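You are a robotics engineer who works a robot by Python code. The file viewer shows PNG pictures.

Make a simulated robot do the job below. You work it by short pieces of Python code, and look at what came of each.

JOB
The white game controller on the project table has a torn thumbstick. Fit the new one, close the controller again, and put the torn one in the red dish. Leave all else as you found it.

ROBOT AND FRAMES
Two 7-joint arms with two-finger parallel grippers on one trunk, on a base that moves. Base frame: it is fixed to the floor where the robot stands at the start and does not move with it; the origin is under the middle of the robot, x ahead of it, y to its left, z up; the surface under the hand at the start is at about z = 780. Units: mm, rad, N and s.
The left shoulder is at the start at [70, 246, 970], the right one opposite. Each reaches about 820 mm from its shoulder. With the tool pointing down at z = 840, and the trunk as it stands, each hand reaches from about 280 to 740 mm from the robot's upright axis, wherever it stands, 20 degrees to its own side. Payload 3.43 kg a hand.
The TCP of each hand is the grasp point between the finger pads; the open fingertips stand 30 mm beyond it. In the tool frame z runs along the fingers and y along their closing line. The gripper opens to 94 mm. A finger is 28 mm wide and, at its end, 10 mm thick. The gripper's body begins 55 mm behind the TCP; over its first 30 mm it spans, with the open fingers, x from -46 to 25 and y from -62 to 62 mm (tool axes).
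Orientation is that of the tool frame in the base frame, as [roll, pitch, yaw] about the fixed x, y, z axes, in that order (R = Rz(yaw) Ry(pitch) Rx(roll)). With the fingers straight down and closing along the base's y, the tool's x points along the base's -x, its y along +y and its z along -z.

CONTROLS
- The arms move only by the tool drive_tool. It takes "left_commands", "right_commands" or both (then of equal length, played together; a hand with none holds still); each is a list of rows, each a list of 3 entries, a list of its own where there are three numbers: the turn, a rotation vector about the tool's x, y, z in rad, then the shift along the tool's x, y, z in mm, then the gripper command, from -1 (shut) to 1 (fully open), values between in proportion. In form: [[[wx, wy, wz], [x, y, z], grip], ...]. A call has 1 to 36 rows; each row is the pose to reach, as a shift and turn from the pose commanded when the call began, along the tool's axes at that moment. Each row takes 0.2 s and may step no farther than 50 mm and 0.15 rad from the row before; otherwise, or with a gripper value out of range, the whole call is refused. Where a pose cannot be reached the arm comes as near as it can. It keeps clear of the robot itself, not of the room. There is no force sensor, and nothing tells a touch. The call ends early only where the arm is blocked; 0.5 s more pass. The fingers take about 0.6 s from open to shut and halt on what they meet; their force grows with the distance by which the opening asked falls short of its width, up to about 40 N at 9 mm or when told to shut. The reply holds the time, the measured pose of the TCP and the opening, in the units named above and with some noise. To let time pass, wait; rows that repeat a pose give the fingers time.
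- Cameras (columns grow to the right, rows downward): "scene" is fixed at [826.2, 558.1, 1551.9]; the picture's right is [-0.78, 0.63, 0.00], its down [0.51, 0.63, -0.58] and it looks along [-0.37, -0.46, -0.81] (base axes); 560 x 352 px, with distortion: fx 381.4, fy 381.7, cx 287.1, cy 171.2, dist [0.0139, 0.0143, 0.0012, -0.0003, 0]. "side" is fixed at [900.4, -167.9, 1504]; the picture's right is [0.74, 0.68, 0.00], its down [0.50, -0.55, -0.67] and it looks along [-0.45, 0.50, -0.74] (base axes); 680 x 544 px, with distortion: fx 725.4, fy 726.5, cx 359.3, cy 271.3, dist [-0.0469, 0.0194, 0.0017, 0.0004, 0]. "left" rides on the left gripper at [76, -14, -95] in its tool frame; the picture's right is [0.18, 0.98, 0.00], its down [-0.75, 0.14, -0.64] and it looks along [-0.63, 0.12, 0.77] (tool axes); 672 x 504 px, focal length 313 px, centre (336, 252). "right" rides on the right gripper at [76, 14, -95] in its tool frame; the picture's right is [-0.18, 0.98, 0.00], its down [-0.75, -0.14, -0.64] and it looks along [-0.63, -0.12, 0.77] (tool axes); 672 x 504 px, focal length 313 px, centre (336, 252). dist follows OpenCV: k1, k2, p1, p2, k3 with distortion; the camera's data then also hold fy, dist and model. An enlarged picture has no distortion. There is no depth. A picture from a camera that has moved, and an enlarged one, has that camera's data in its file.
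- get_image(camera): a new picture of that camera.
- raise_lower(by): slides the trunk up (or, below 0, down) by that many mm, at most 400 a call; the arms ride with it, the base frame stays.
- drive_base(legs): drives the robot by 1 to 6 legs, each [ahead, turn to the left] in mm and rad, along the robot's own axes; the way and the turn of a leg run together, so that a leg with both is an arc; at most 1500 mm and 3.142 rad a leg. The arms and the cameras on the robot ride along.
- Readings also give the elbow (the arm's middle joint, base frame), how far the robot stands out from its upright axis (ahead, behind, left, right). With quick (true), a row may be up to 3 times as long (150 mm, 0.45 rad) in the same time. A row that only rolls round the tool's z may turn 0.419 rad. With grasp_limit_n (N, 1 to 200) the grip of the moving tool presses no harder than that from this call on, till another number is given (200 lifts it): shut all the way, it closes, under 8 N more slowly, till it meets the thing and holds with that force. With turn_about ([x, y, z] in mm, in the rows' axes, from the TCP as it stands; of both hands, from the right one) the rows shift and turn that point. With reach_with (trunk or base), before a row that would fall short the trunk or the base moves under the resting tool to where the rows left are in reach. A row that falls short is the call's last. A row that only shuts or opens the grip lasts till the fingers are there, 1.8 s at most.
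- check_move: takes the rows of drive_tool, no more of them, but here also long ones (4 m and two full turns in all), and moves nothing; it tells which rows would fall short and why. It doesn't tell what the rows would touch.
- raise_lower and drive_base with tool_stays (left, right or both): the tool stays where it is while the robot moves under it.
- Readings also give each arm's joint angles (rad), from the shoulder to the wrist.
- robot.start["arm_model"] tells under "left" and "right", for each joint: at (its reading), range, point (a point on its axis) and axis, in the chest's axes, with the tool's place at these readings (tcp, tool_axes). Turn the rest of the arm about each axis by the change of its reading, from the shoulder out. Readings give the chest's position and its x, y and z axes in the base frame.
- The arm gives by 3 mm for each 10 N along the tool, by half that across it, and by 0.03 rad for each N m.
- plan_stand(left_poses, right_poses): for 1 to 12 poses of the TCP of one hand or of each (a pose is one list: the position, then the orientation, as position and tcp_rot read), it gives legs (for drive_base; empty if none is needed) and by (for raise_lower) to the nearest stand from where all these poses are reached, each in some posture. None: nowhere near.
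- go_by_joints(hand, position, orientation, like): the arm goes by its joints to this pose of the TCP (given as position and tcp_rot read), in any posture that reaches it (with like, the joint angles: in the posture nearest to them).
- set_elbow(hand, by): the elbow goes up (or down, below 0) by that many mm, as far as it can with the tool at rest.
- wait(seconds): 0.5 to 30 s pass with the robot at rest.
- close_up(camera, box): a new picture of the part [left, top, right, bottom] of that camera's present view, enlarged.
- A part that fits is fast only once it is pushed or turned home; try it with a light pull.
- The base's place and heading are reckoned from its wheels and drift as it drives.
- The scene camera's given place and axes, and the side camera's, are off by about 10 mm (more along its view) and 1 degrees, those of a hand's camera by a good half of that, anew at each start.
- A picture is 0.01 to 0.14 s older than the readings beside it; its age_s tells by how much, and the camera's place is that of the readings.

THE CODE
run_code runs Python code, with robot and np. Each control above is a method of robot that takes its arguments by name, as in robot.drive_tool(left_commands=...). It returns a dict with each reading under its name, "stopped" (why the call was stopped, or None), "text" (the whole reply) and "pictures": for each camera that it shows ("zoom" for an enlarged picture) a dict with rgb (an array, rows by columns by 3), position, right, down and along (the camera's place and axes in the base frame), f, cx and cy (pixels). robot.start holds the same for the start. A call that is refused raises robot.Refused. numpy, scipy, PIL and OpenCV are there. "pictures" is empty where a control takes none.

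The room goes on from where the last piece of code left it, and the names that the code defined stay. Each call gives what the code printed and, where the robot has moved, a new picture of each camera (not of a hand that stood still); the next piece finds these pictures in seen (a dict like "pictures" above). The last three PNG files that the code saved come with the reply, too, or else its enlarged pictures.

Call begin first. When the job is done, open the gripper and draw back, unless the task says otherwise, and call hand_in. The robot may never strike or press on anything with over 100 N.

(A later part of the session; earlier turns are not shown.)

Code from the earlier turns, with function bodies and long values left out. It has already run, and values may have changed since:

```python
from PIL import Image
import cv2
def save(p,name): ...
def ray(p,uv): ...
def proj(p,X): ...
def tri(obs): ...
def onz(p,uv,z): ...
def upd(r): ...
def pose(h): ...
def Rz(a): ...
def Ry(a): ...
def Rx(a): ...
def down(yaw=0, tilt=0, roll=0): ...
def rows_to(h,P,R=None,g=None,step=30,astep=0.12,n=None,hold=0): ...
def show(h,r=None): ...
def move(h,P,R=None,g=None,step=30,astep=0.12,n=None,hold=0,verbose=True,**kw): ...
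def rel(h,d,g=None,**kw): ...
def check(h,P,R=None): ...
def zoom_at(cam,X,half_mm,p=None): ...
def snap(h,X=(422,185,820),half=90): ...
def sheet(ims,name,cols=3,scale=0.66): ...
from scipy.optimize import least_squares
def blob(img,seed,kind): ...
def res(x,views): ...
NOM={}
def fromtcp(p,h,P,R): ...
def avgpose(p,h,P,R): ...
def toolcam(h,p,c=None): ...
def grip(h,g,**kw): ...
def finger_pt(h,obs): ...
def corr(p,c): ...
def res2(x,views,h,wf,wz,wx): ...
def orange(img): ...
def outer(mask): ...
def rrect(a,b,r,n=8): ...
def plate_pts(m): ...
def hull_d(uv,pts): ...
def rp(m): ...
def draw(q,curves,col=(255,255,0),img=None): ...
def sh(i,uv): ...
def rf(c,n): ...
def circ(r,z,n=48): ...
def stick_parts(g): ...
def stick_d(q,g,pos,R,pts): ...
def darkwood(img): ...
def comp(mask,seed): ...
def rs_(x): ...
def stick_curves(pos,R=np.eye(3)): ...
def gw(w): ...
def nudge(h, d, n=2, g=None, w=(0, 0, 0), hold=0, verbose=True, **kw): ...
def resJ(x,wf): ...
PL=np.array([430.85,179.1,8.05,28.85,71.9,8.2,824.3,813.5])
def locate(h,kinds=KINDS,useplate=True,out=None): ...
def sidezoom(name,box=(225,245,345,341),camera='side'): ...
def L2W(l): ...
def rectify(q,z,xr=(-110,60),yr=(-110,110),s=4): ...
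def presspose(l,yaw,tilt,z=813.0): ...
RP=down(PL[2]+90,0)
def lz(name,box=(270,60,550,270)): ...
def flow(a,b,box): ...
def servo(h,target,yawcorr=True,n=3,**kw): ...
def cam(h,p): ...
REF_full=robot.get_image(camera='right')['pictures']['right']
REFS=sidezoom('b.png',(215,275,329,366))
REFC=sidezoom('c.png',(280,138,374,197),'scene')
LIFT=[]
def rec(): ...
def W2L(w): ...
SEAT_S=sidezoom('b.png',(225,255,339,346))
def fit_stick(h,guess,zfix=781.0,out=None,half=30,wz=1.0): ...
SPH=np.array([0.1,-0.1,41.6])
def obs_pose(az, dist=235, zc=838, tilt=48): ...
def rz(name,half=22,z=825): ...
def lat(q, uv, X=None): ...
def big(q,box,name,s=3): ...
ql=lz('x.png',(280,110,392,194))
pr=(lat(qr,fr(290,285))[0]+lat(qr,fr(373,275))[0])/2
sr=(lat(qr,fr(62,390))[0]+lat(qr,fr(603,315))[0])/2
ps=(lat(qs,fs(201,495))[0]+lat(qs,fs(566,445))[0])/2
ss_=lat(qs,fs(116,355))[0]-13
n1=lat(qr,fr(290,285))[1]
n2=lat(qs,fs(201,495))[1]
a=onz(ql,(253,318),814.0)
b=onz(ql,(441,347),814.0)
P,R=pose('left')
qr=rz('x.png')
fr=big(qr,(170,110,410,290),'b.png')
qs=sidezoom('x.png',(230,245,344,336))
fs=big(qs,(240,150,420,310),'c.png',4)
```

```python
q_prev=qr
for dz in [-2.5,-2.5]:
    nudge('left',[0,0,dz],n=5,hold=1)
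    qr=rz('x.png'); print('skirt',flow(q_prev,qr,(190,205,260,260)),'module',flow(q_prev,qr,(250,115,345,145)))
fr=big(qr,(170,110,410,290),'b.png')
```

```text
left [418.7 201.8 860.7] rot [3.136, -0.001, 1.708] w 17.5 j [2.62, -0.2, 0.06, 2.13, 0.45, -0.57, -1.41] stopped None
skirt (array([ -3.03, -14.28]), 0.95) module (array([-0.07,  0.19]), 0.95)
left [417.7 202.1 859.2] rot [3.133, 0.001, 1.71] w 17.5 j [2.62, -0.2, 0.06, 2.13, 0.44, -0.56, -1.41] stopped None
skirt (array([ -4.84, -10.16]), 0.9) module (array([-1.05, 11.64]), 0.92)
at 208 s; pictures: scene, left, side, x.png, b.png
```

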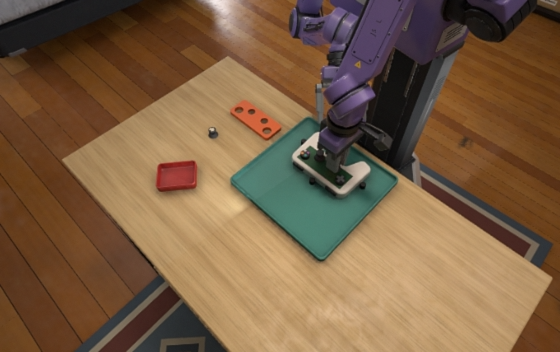

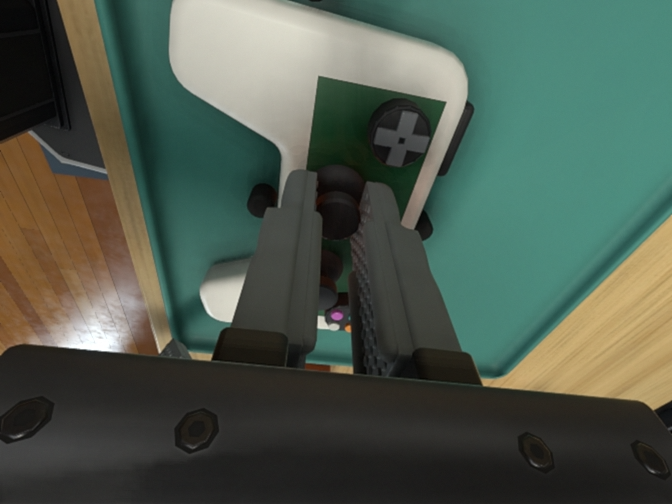

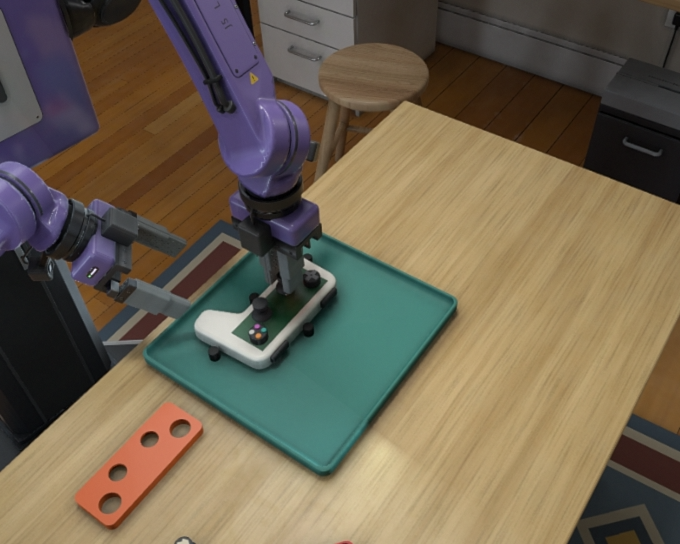

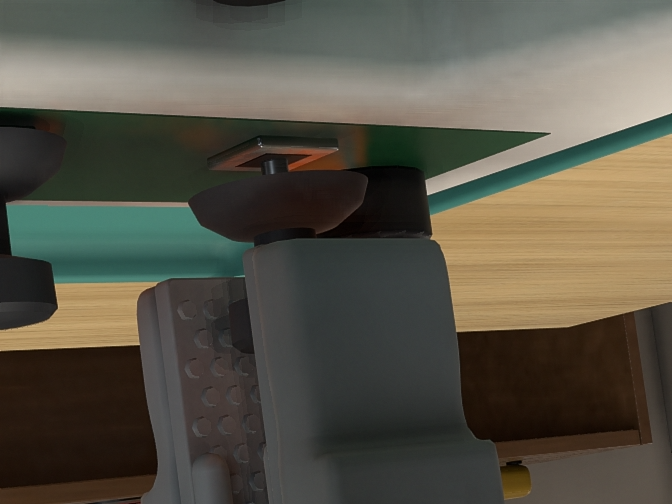

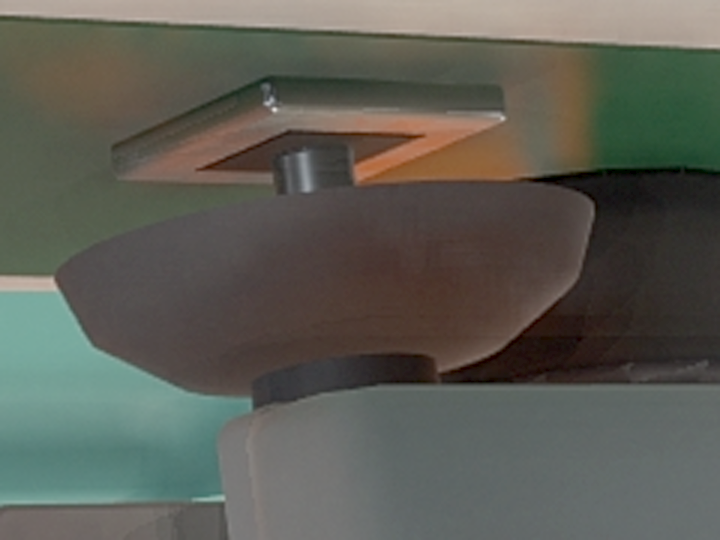

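```python
def rz2(name):
    q=cam('right',robot.close_up(camera='right',box=[262,186,374,270])['pictures']['zoom']); save(q,name); return q
q_prev=rz2('x.png')
for dz in [-3,-2.5,-2,-1.5]:
    nudge('left',[0,0,dz],n=5,hold=1)
    qr=rz2('x.png'); print('finger',flow(q_prev,qr,(130,250,300,400)),'board',flow(q_prev,qr,(450,110,600,170)))
fr=big(qr,(170,110,410,290),'b.png')
```

```text
left [418.6 200.3 856.7] rot [3.133, 0.001, 1.71] w 17.5 j [2.61, -0.2, 0.06, 2.13, 0.44, -0.56, -1.41] stopped None
finger (array([-1.04, -0.17]), 0.87) board (array([ 0.14, -0.21]), 0.99)
left [418.7 201.2 855.4] rot [3.133, 0.001, 1.71] w 17.5 j [2.6, -0.2, 0.06, 2.12, 0.44, -0.55, -1.41] stopped None
finger (array([-2.99, -1.57]), 0.83) board (array([-1.81, -1.8 ]), 0.99)
left [418.7 201.2 855.3] rot [3.133, -0.001, 1.71] w 17.5 j [2.6, -0.2, 0.06, 2.12, 0.44, -0.55, -1.41] stopped None
finger (array([-3.77, -1.63]), 0.83) board (array([-2.35, -1.36]), 0.98)
left [418.7 201.2 855.3] rot [3.132, 0.001, 1.71] w 17.5 j [2.6, -0.2, 0.06, 2.12, 0.44, -0.55, -1.41] stopped None
finger (array([-6.35, -0.42]), 0.84) board (array([-5.29,  2.32]), 0.99)
at 213 s; pictures: scene, left, side, x.png, b.png
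```

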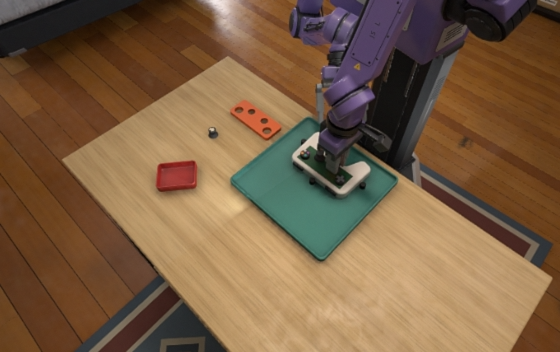

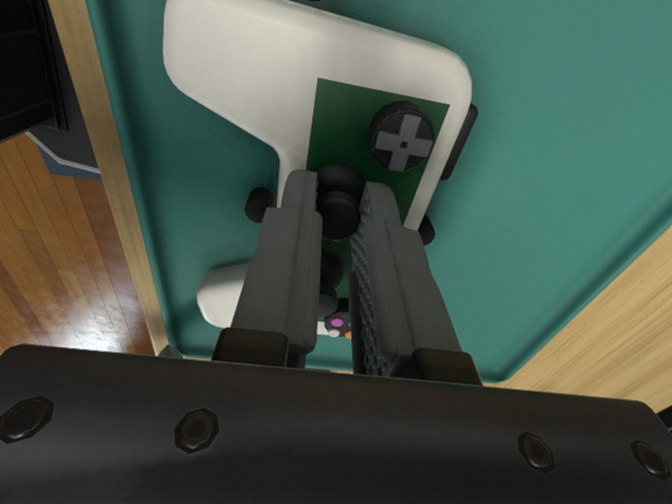

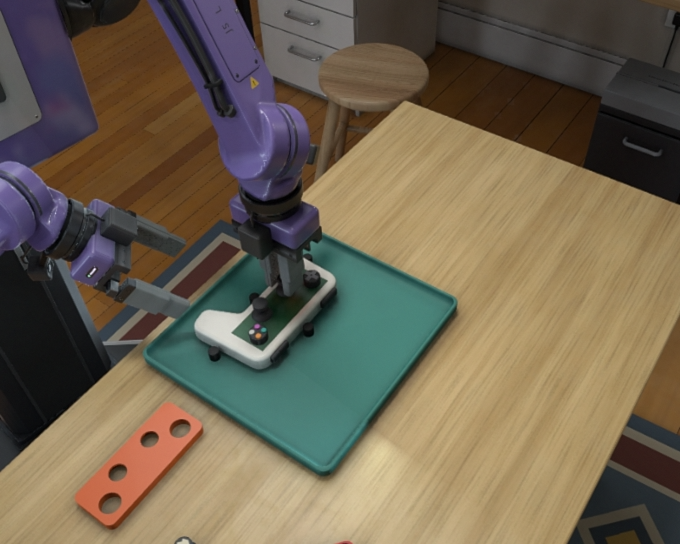

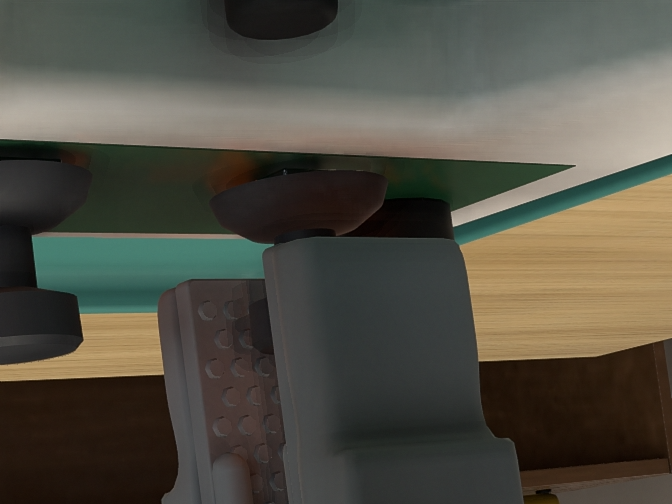

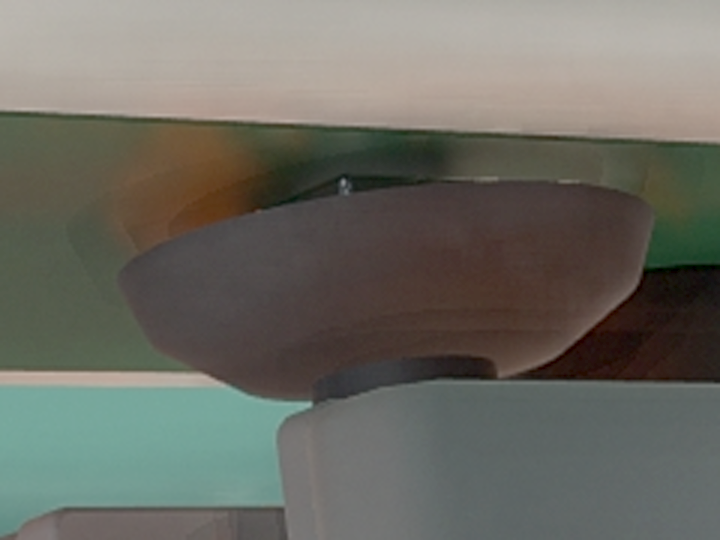

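```python
nudge('left',[0,0,7.5],n=5,hold=1)
q0=rz2('a.png')
nudge('left',[0,0,2.5],n=4,hold=1)
q1=rz2('b.png'); print('skirt',flow(q0,q1,(300,175,400,230)),'board',flow(q0,q1,(450,140,600,195)))
nudge('left',[0,0,-2.5],n=3,hold=1)
q1=rz2('c.png'); print('skirt',flow(q0,q1,(300,175,400,230)),'board',flow(q0,q1,(450,140,600,195)))
```

```text
left [418.8 201.2 855.3] rot [3.137, 0.001, 1.708] w 17.5 j [2.61, -0.19, 0.06, 2.13, 0.44, -0.55, -1.41] stopped None
left [419.  200.7 855.7] rot [3.137, 0.001, 1.708] w 17.5 j [2.61, -0.19, 0.06, 2.13, 0.44, -0.56, -1.4] stopped None
skirt (array([ 1.1 , 15.02]), 0.97) board (array([ 3.47, 16.85]), 0.93)
left [419.2 201.4 854.3] rot [3.138, 0.003, 1.708] w 17.5 j [2.61, -0.19, 0.06, 2.12, 0.44, -0.56, -1.41] stopped None
skirt (array([0.88, 3.74]), 0.97) board (array([0.42, 3.  ]), 1.0)
at 217 s; pictures: scene, side, a.png, b.png, c.png
```

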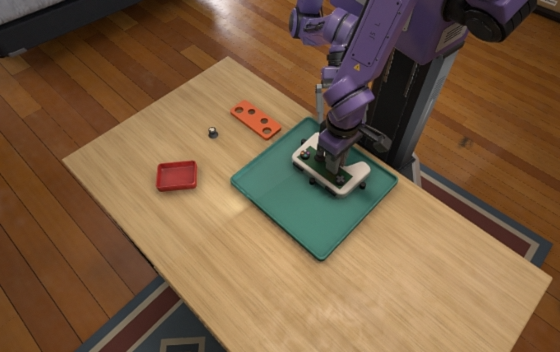

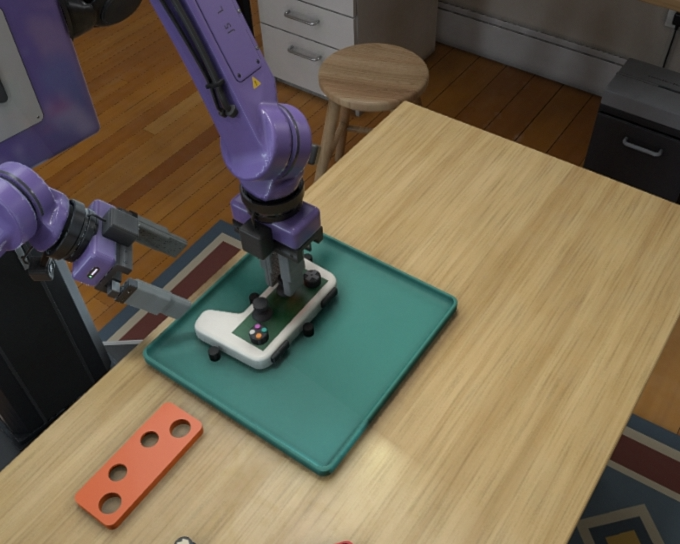

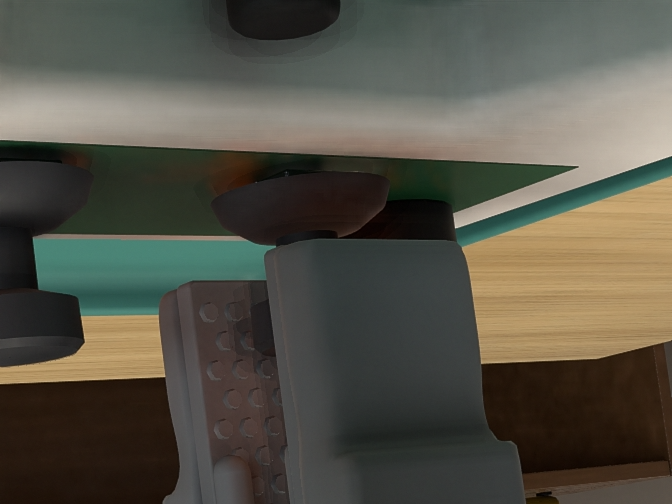

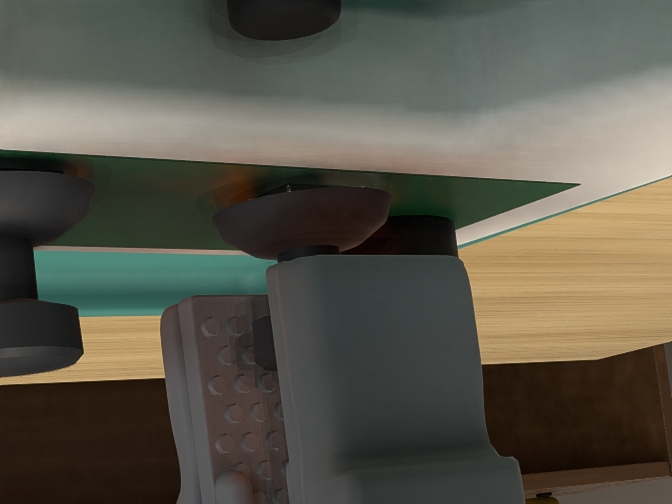

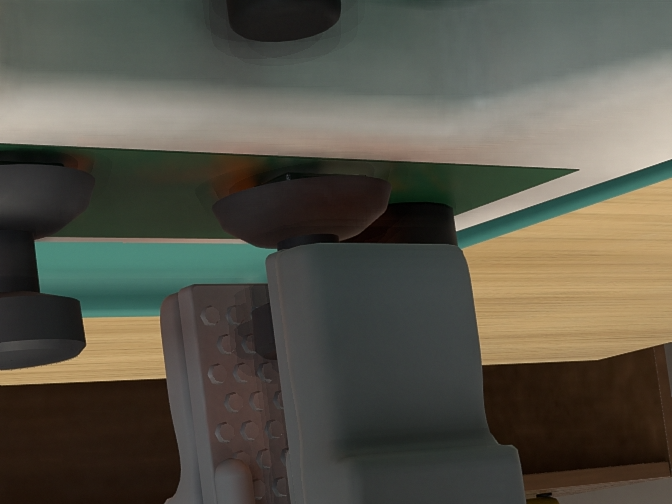

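```python
nudge('left',[0,0,-7],n=5,hold=2)
nudge('left',[0,0,6.2],n=4,hold=1)
grip('left',gw(24)); grip('left',gw(34))
nudge('left',[0,0,60],n=5)
rz2('a.png')
move('left',[440,400,960],down(-45,0))
qs=sidezoom('b.png',(225,255,339,346))
print('cap',flow(SEAT_S,qs,(305,160,405,200)),'skirt',flow(SEAT_S,qs,(298,195,430,258)),'dpad',flow(SEAT_S,qs,(460,85,575,200)),'good',flow(SEAT_S,qs,(155,250,285,405)))
sidezoom('c.png',(285,133,379,192),'scene')
```

```text
left [419.1 201.3 854.2] rot [3.132, 0.001, 1.71] w 17.5 j [2.6, -0.19, 0.06, 2.12, 0.44, -0.55, -1.41] stopped None
left [419.2 201.3 854.2] rot [3.136, -0.001, 1.71] w 17.5 j [2.61, -0.19, 0.06, 2.13, 0.43, -0.55, -1.4] stopped None
left [418.8 200.5 853.2] rot [-3.142, -0.004, 1.709] w 23.5 j [2.6, -0.2, 0.06, 2.12, 0.44, -0.56, -1.4] stopped None
left [419.  200.5 853.2] rot [-3.142, -0.004, 1.709] w 34.7 j [2.6, -0.2, 0.06, 2.12, 0.44, -0.56, -1.4] stopped None
left [419.8 202.6 914.1] rot [-3.142, -0.004, 1.709] w 34.7 j [2.78, -0.2, 0.06, 2.14, 0.46, -0.75, -1.32] stopped None
left [438.  399.7 960.2] rot [-3.134, 0.008, 2.361] w 34.7 j [2.71, -0.01, -0.46, 1.93, 0.54, -0.99, -1.12] stopped None
cap (array([-143.7 ,  149.37]), 0.99) skirt (array([ 3.8 , -0.54]), 0.98) dpad (array([ 3.34, -1.33]), 0.99) good (array([ 4.72, -0.23]), 0.99)
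at 224 s; pictures: scene, left, side, a.png, b.png, c.png
```

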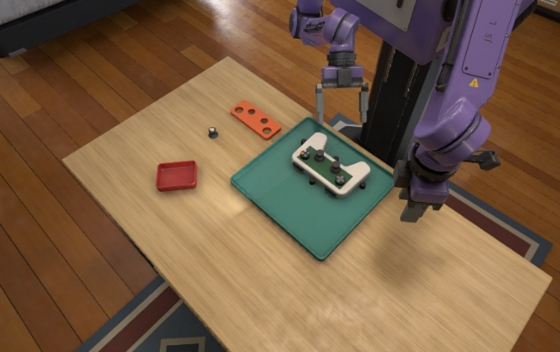

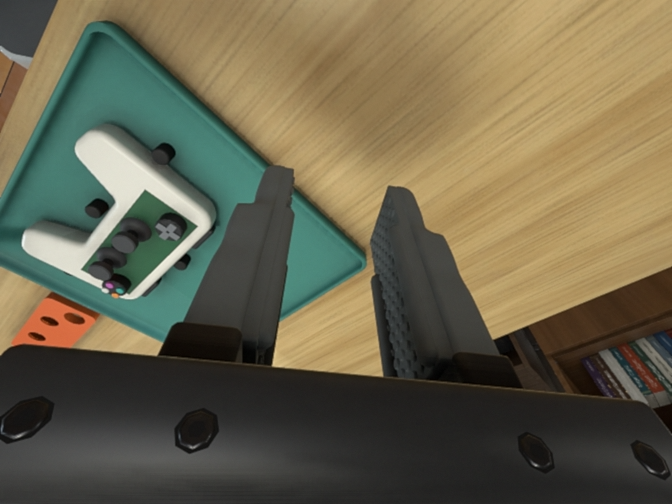

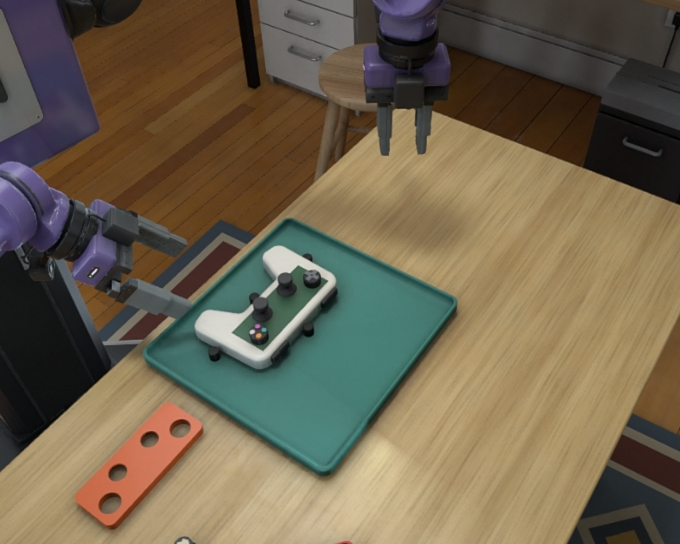

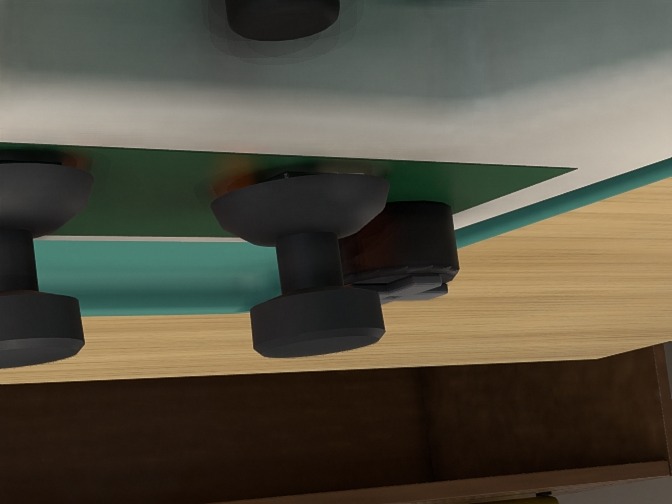

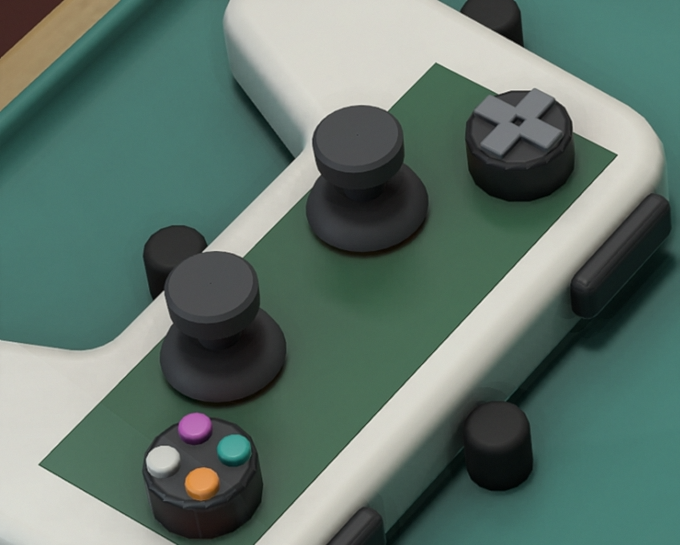

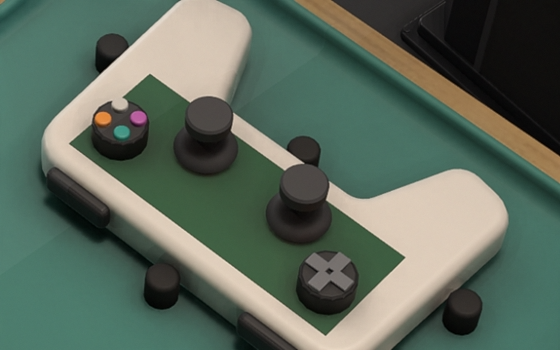

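```python
nudge('right',[0,-15,60],n=4)
Pd=np.array([460.3,-61.5,0]); Rd=down(PL[2]+90.4,0)
if 'every' in check('right',Pd+[0,0,880],Rd):
    move('right',Pd+[0,0,880],Rd,g=gw(76))
    move('right',Pd+[0,0,835],Rd,step=15,hold=1)
def plate_in_tool(p,out=None):
    q=toolcam('right',p); c=outer(orange(p['rgb']))[::3]
    Rt=RP.T@Rz(PL[2])
    base=plate_pts(np.r_[0,0,0,PL[3:6],0,-10.8])
    def T(x): return base@(Rz(x[3])@Rt).T+x[:3]
    def r_(x):
        P=T(x); return (hull_d(proj(q,P),c)+0.5)*((P.mean(0)-q['position'])@q['along'])/q['f']
    s=least_squares(r_,[0,0,pose('right')[0][2]-793.2 if p is not REF_full else 20.5,0],loss='cauchy',f_scale=0.3)
    if out: P=T(s.x); Image.fromarray(draw(q,[P[:32],P[32:]])).save(out)
    print('plate in tool',s.x,np.median(abs(s.fun))); return s.x
XREF=plate_in_tool(REF_full,'a.png')
x=plate_in_tool(robot.get_image(camera='right')['pictures']['right'],'b.png')
```

```text
right [309.8  85.5 914.3] rot [3.136, 0.788, -2.201] w 93.8 j [0.22, 0.11, 2.14, 2.41, -0.52, 2.02, 2.68] stopped None
right [460. -62. 880.] every row is in reach
right [461.7 -62.3 881.3] rot [-3.138, -0.008, -1.419] w 75.9 j [1.05, 0.44, 2.07, 1.8, 0.2, 2.45, 1.64] stopped None
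right [459.3 -59.3 835.8] rot [3.14, 0.001, -1.429] w 75.9 j [0.94, 0.43, 2.07, 1.78, 0.16, 2.35, 1.68] stopped None
plate in tool [ 0.72  0.24 20.57 -0.35] 0.24738252362103022
plate in tool [ 1.75 -0.44 42.29 -0.37] 0.16815326927164295
at 229 s; pictures: scene, right, side, a.png, b.png
```

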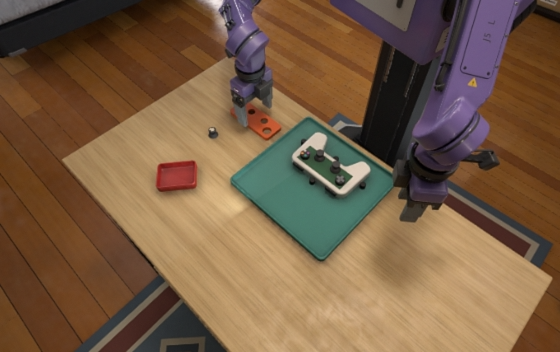

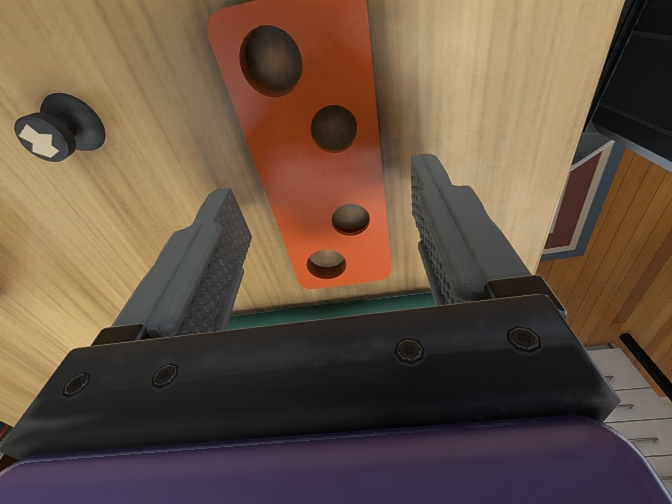

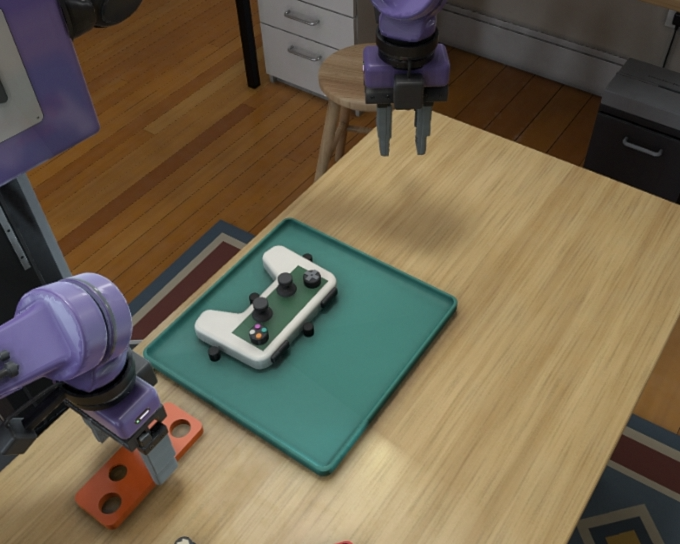

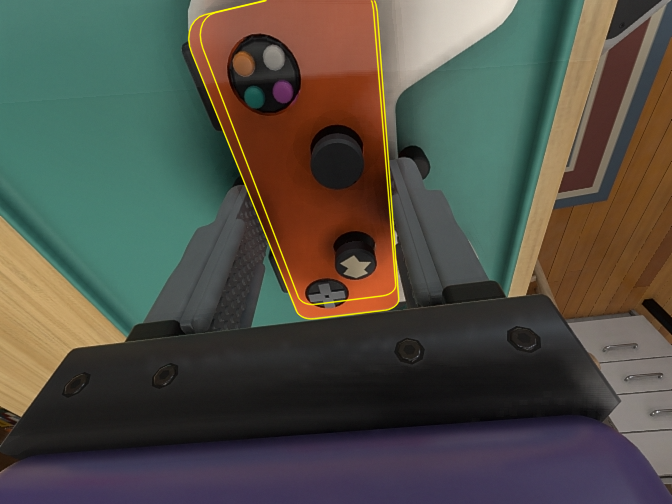

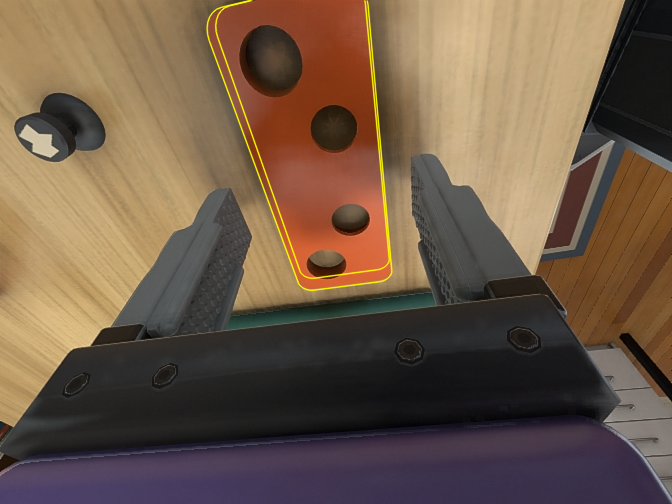

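```python
for i in range(2):
    R=pose('right')[1]
    nudge('right',R@(x[:3]-XREF[:3]),n=5 if i==0 else 1,hold=1)
    x=plate_in_tool(robot.get_image(camera='right')['pictures']['right'])
grip('right',gw(64)); grip('right',-1,grasp_limit_n=35)
x=plate_in_tool(robot.get_image(camera='right')['pictures']['right'])
nudge('right',[0,0,75],n=5)
x=plate_in_tool(robot.get_image(camera='right')['pictures']['right'])
z=robot.close_up(camera='right',box=[140,20,532,314])['pictures']['zoom']; save(z,'a.png'); save(LIFT[-1]['z'],'b.png')
print([l['P'][0] for l in LIFT])
```

```text
right [461.8 -60.2 813.6] rot [3.14, 0.001, -1.429] w 75.9 j [0.89, 0.42, 2.07, 1.76, 0.15, 2.3, 1.69] stopped None
plate in tool [ 1.78 -0.62 20.69 -0.42] 0.14744367187148355
right [461.2 -62.9 813.9] rot [3.14, 0.001, -1.429] w 75.9 j [0.89, 0.43, 2.07, 1.76, 0.15, 2.29, 1.69] stopped None
plate in tool [ 0.1   0.18 20.11 -0.42] 0.15537809693414412
right [461.5 -62.8 813.7] rot [3.14, 0.001, -1.429] w 64.2 j [0.89, 0.43, 2.07, 1.76, 0.15, 2.29, 1.69] stopped None
right [461.7 -62.8 813.6] rot [3.14, 0.001, -1.429] w 57.5 j [0.89, 0.43, 2.07, 1.75, 0.15, 2.29, 1.69] stopped None
plate in tool [-0.18  0.4  19.73 -0.43] 0.18104034030162436
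right [461.6 -61.6 888.7] rot [3.14, 0.001, -1.429] w 57.5 j [1.07, 0.44, 2.07, 1.8, 0.22, 2.45, 1.66] stopped None
plate in tool [-0.34  0.29 20.43 -0.56] 0.18608556711356944
[array([431.4, 179.2, 850.3]), array([431.9, 178.7, 855.8]), array([431.6, 178.3, 861.8]), array([431.3, 178.3, 869.1]), array([432.3, 179.1, 885.1])]
at 234 s; pictures: scene, right, side, a.png, b.png
```

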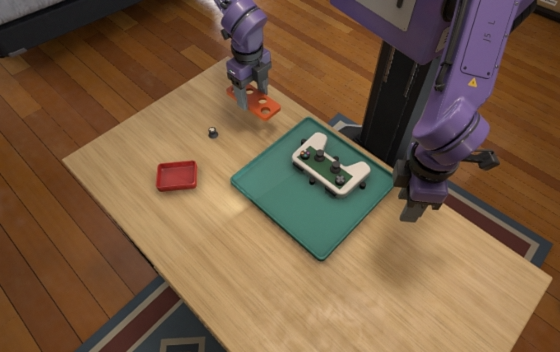

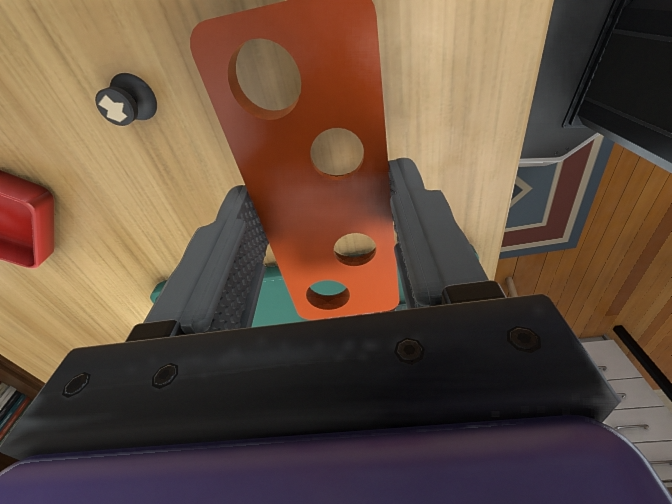

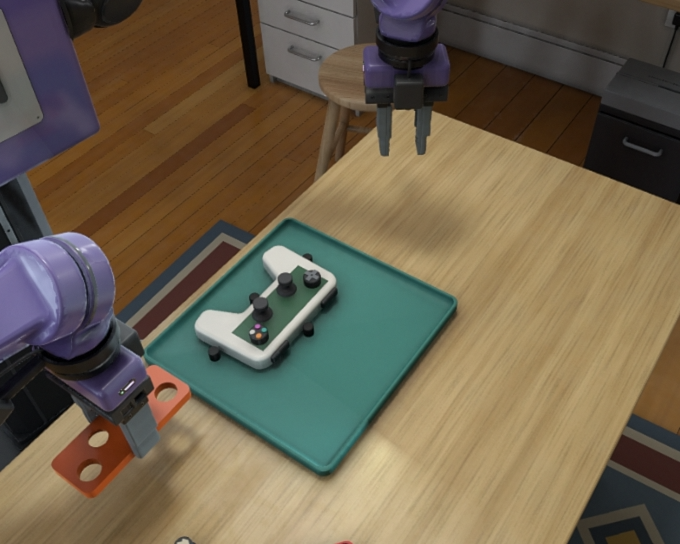

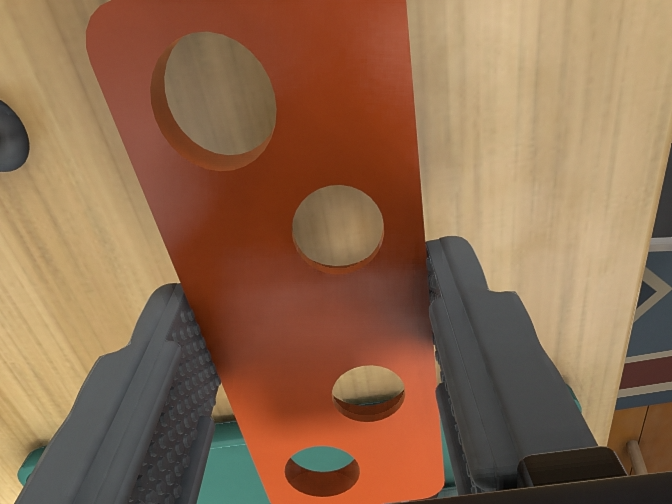

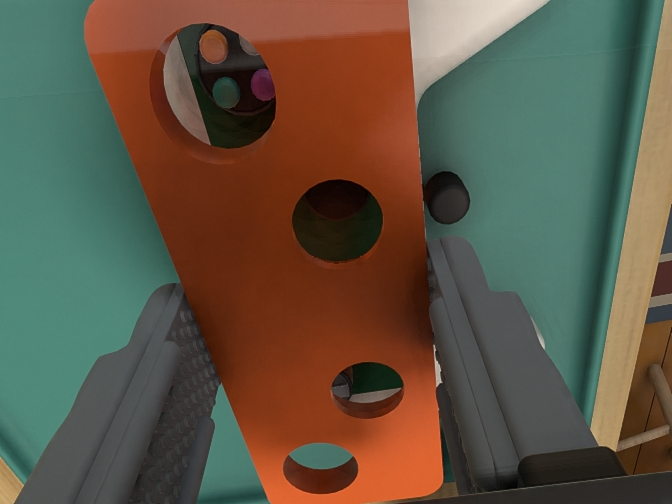

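```python
R=down(PL[2]-90-9,50); C=L2W([0,265,848]); P=C-R@NOM['left'][0]; print(P)
if 'every' in check('left',P+[0,10,50],R):
    move('left',P+[0,10,50],R,g=1)
    move('left',P,R,step=15)
Pt=np.array([432.0,178.2,0])
if 'every' in check('right',Pt+[0,0,888],RP):
    move('right',Pt+[0,0,888],RP,step=25)
    move('right',Pt+[0,0,872],RP,step=5,hold=1)
def views():
    return dict(z=robot.close_up(camera='right',box=[140,20,532,314])['pictures']['zoom'],s=sidezoom('b.png',(215,265,329,356)),c=sidezoom('c.png',(280,133,374,192),'scene'),l=lz('a.png',(236,140,436,290)))
V=views()
```

```text
[406.01 319.09 845.34]
left [406. 329. 895.] every row is in reach
left [406.8 330.1 893.5] rot [-3.141, 0.866, 1.555] w 93.3 j [2.7, 0.84, -0.28, 1.88, 0.49, -1.21, -1.93] stopped None
left [404.9 317.8 846.4] rot [3.139, 0.874, 1.551] w 93.3 j [2.53, 0.91, -0.18, 1.85, 0.44, -1.11, -2.01] stopped None
right [432. 178. 888.] every row is in reach
right [431.  176.7 888.3] rot [3.14, 0.001, -1.429] w 57.5 j [1.15, -0.32, 1.98, 1.14, 0.08, 2.35, 1.84] stopped None
right [432.8 178.7 873.7] rot [3.14, 0.001, -1.429] w 57.5 j [1.12, -0.33, 1.98, 1.11, 0.07, 2.31, 1.84] stopped None
at 242 s; pictures: scene, right, left, side, b.png, c.png, a.png
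```

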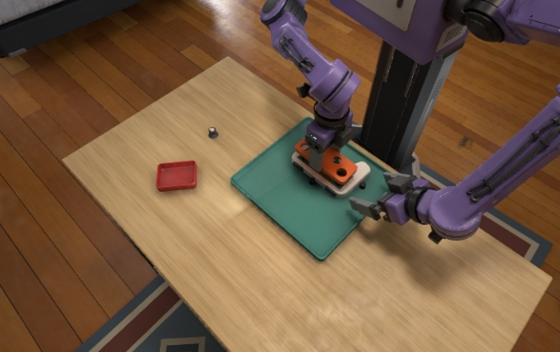

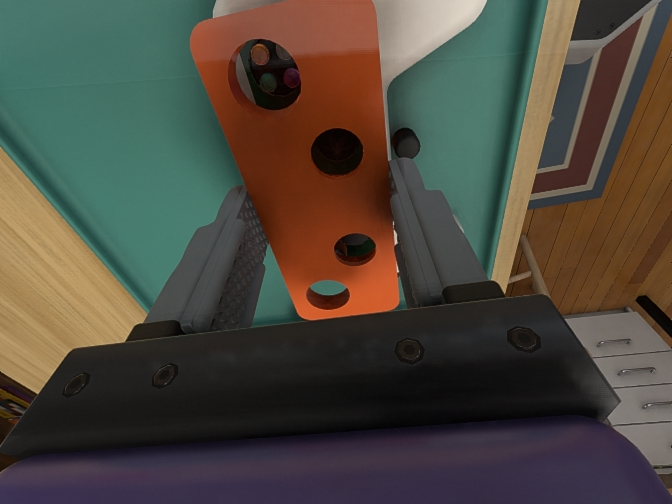

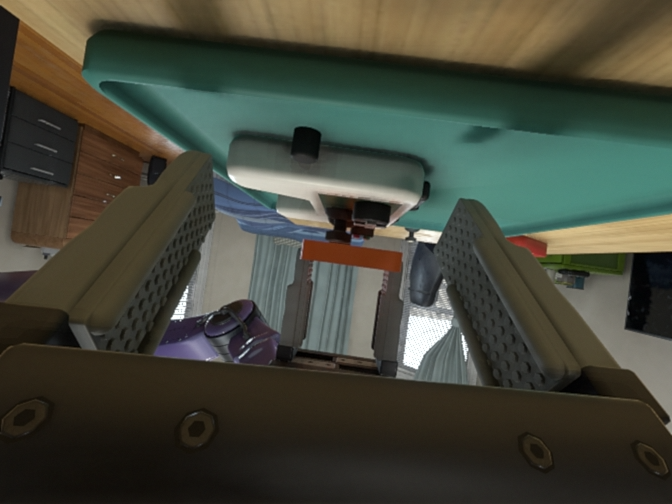

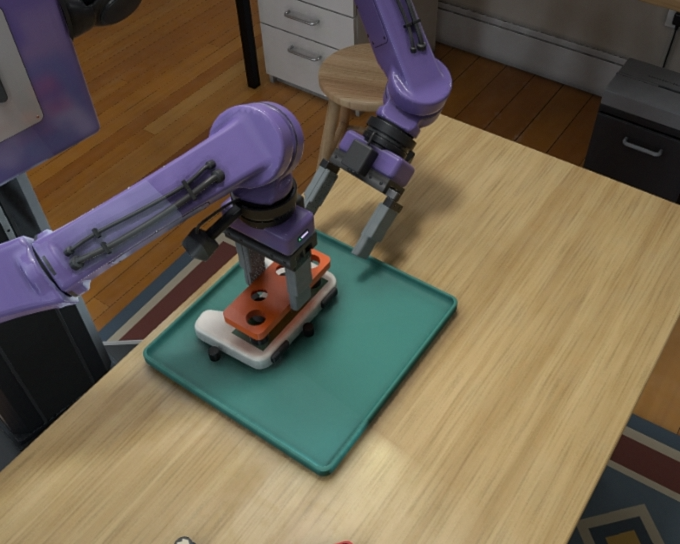

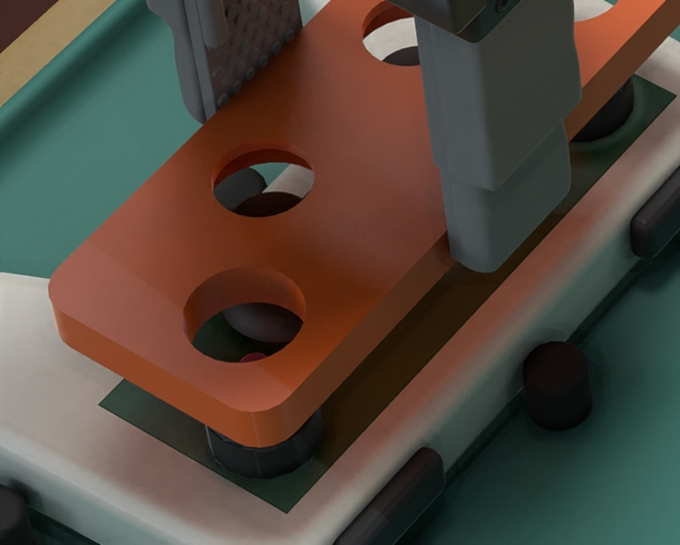

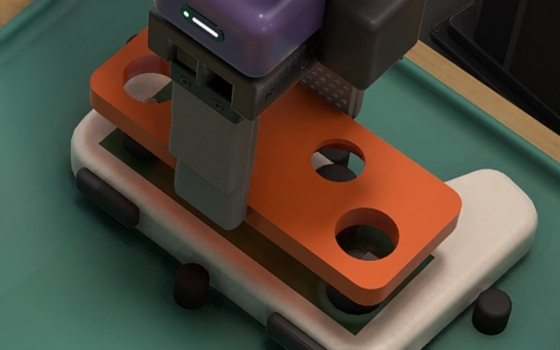

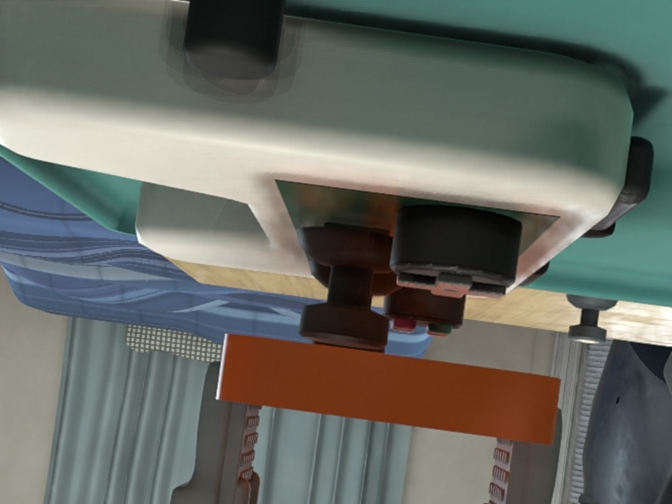

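```python
def Tx(X,x): return (np.asarray(X)-[PL[0],PL[1],0])@Rz(x[3]).T+[PL[0],PL[1],0]+x[:3]
def plate_fixed(s_,c_,z0):
    C=[(q,outer(orange(q['rgb']))[::4]) for q in (s_,c_)]; B=plate_pts(PL)
    def r_(x):
        P=Tx(B,x); return np.concatenate([(hull_d(proj(q,P),c)+0.5)*((P.mean(0)-q['position'])@q['along'])/q['f'] for q,c in C])
    s=least_squares(r_,[0,0,z0,0],loss='cauchy',f_scale=1.0); s=least_squares(r_,s.x,loss='cauchy',f_scale=0.3); return s.x
CF=[('s',(328,450,445,540),806),('s',(625,170,678,260),806),('s',(5,265,50,300),813),('c',(75,165,142,225),806),('c',(262,305,335,348),806),('c',(380,300,440,345),805)]
def ctrl_fixed(V,ref):
    O=[]
    for k,b,z in CF:
        q=ref[k]; uv=((b[0]+b[2])/2,(b[1]+b[3])/2); X=onz(q,uv,z); f_,sc=flow(q,V[k],b)
        if sc>0.85 and np.linalg.norm(f_)<20: O.append((q,X,np.array(uv)+f_))
    s=least_squares(lambda x:np.concatenate([(proj(q,Tx(X,[x[0],x[1],0,x[2]]))-uv)*((X-q['position'])@q['along'])/q['f'] for q,X,uv in O]),np.zeros(3),loss='cauchy',f_scale=0.2)
    return s.x,len(O),np.abs(s.fun).max()
print('seated',plate_fixed(REFS,REFC,0))
for l,z0 in zip(LIFT,[5,11,18,25,40]): print(plate_fixed(l['s'],l['c'],z0),ctrl_fixed(l,LIFT[3]))
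print('now',plate_fixed(V['s'],V['c'],27),ctrl_fixed(V,LIFT[3]))
```

```text
seated [-0.09 -0.44 -2.75 -0.1 ]
[-0.15 -0.33  0.84  0.23] (array([ 0.06, -0.05, -0.02]), 5, np.float64(3.185240606290419))
[-1.97  0.68  5.17 -0.28] (array([ 0.04, -0.  ,  0.08]), 4, np.float64(0.43058988326262987))
[-0.99  0.74 12.72  0.08] (array([ 0.02, -0.01,  0.01]), 5, np.float64(5.402291822923751))
[-0.17 -0.24 20.95  0.12] (array([-0.,  0., -0.]), 6, np.float64(0.003406773659859745))
[ 0.07  0.17 35.85  0.08] (array([-0.07, -0.01, -0.01]), 6, np.float64(0.26180064637134576))
now [ 0.95  1.03 23.88  0.63] (array([0.55, 0.68, 0.35]), 6, np.float64(1.039567531005479))
at 242 s; pictures: none, as the robot has not moved
```

```python
nudge('right',[-0.55,-0.55,-2.9],n=3,w=(0,0,-0.15),hold=2)
V=views()
print('now',plate_fixed(V['s'],V['c'],21)-plate_fixed(LIFT[3]['s'],LIFT[3]['c'],21),ctrl_fixed(V,LIFT[3]))
def pair(a,b,name): Image.fromarray(np.hstack([a['rgb'],b['rgb']]).astype(np.uint8)).save(name)
pair(LIFT[3]['z'],V['z'],'d.png'); pair(LIFT[3]['s'],V['s'],'e.png'); pair(LIFT[3]['c'],V['c'],'f.png')
```

```text
right [432.2 178.9 868.5] rot [3.14, 0.001, -1.429] w 57.5 j [1.11, -0.33, 1.98, 1.11, 0.07, 2.31, 1.84] stopped None
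now [ 0.83  1.16 -0.03  0.53] (array([0.5 , 0.56, 0.42]), 6, np.float64(1.0683125781289127))
at 243 s; pictures: scene, side, d.png, e.png, f.png
```

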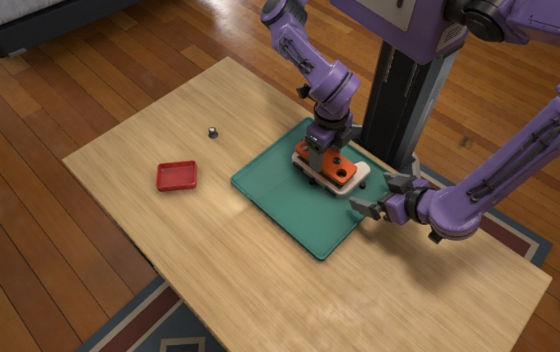

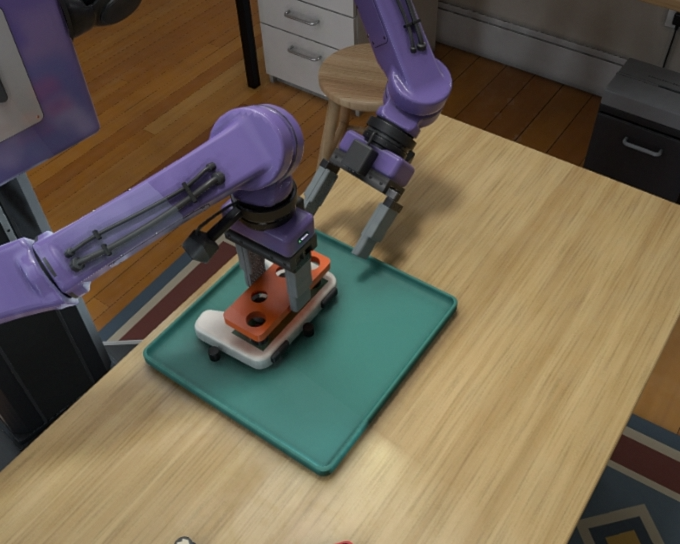

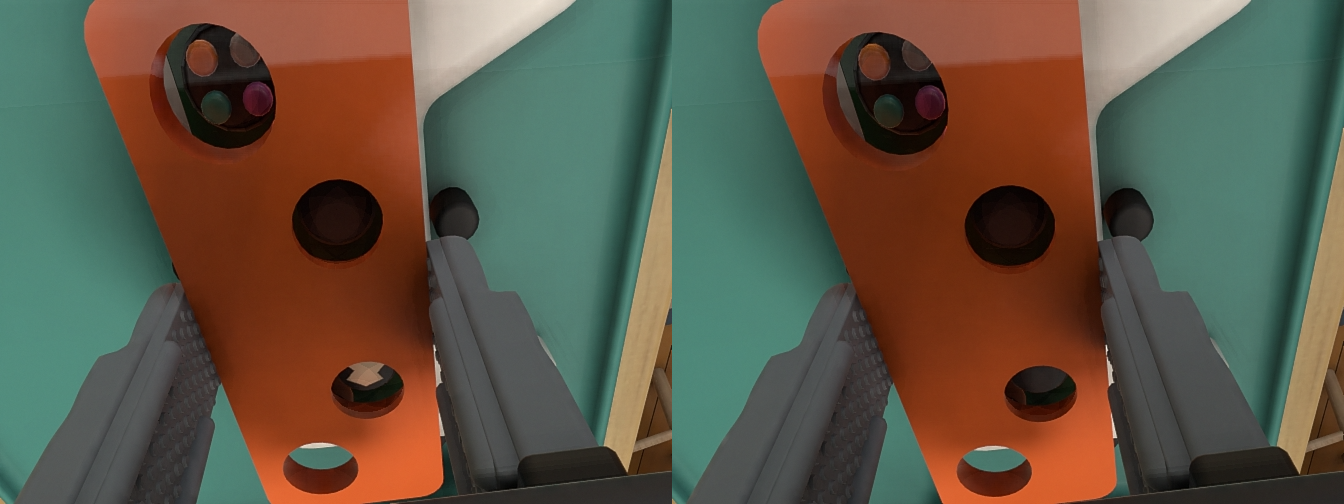

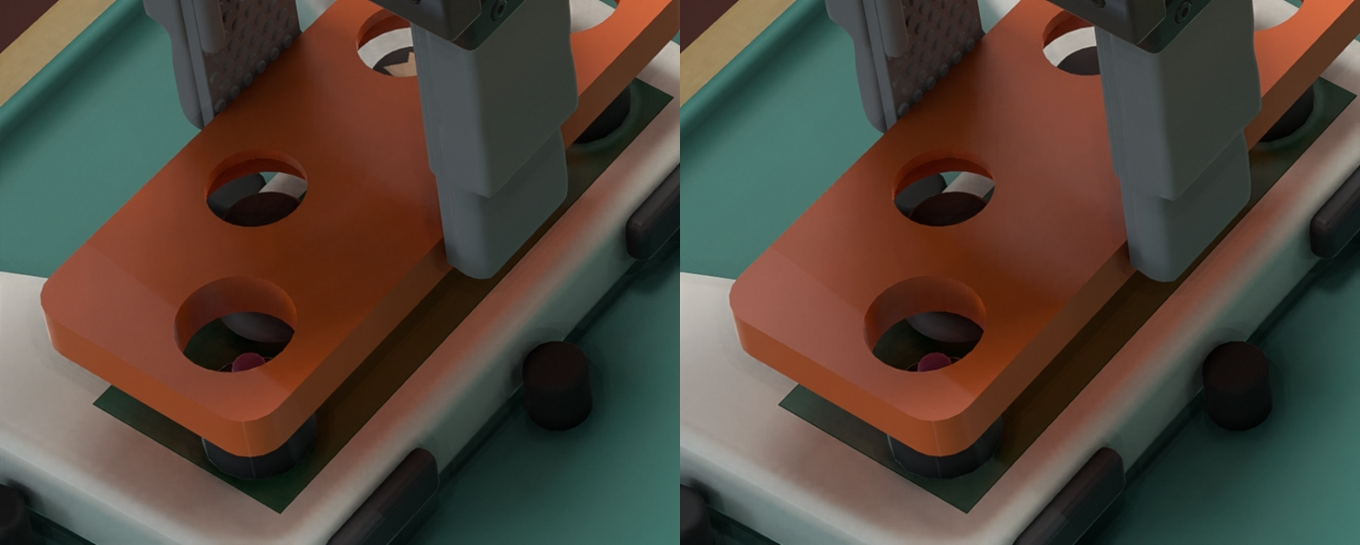

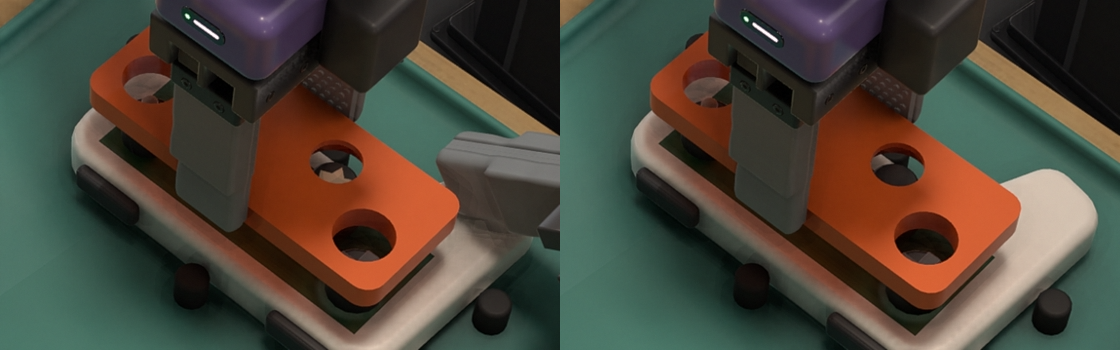

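```python
nudge('right',[-0.3,-0.55,0],n=1,hold=1)
nudge('right',[0,0,-7],n=6,hold=1)
V=views()
print('now',plate_fixed(V['s'],V['c'],14),ctrl_fixed(V,LIFT[3]))
pair(LIFT[2]['z'],V['z'],'d.png'); pair(LIFT[2]['s'],V['s'],'e.png'); save(V['l'],'f.png')
```

```text
right [431.7 178.4 868.4] rot [3.14, 0.001, -1.429] w 57.5 j [1.11, -0.33, 1.98, 1.12, 0.07, 2.31, 1.85] stopped None
right [431.9 178.2 862. ] rot [3.14, 0.001, -1.429] w 57.5 j [1.1, -0.32, 1.97, 1.12, 0.07, 2.3, 1.85] stopped None
now [-0.57 -0.17 13.69  0.64] (array([0.68, 0.22, 0.48]), 5, np.float64(1.7813373782901178))
at 245 s; pictures: scene, right, side, d.png, e.png, f.png
```

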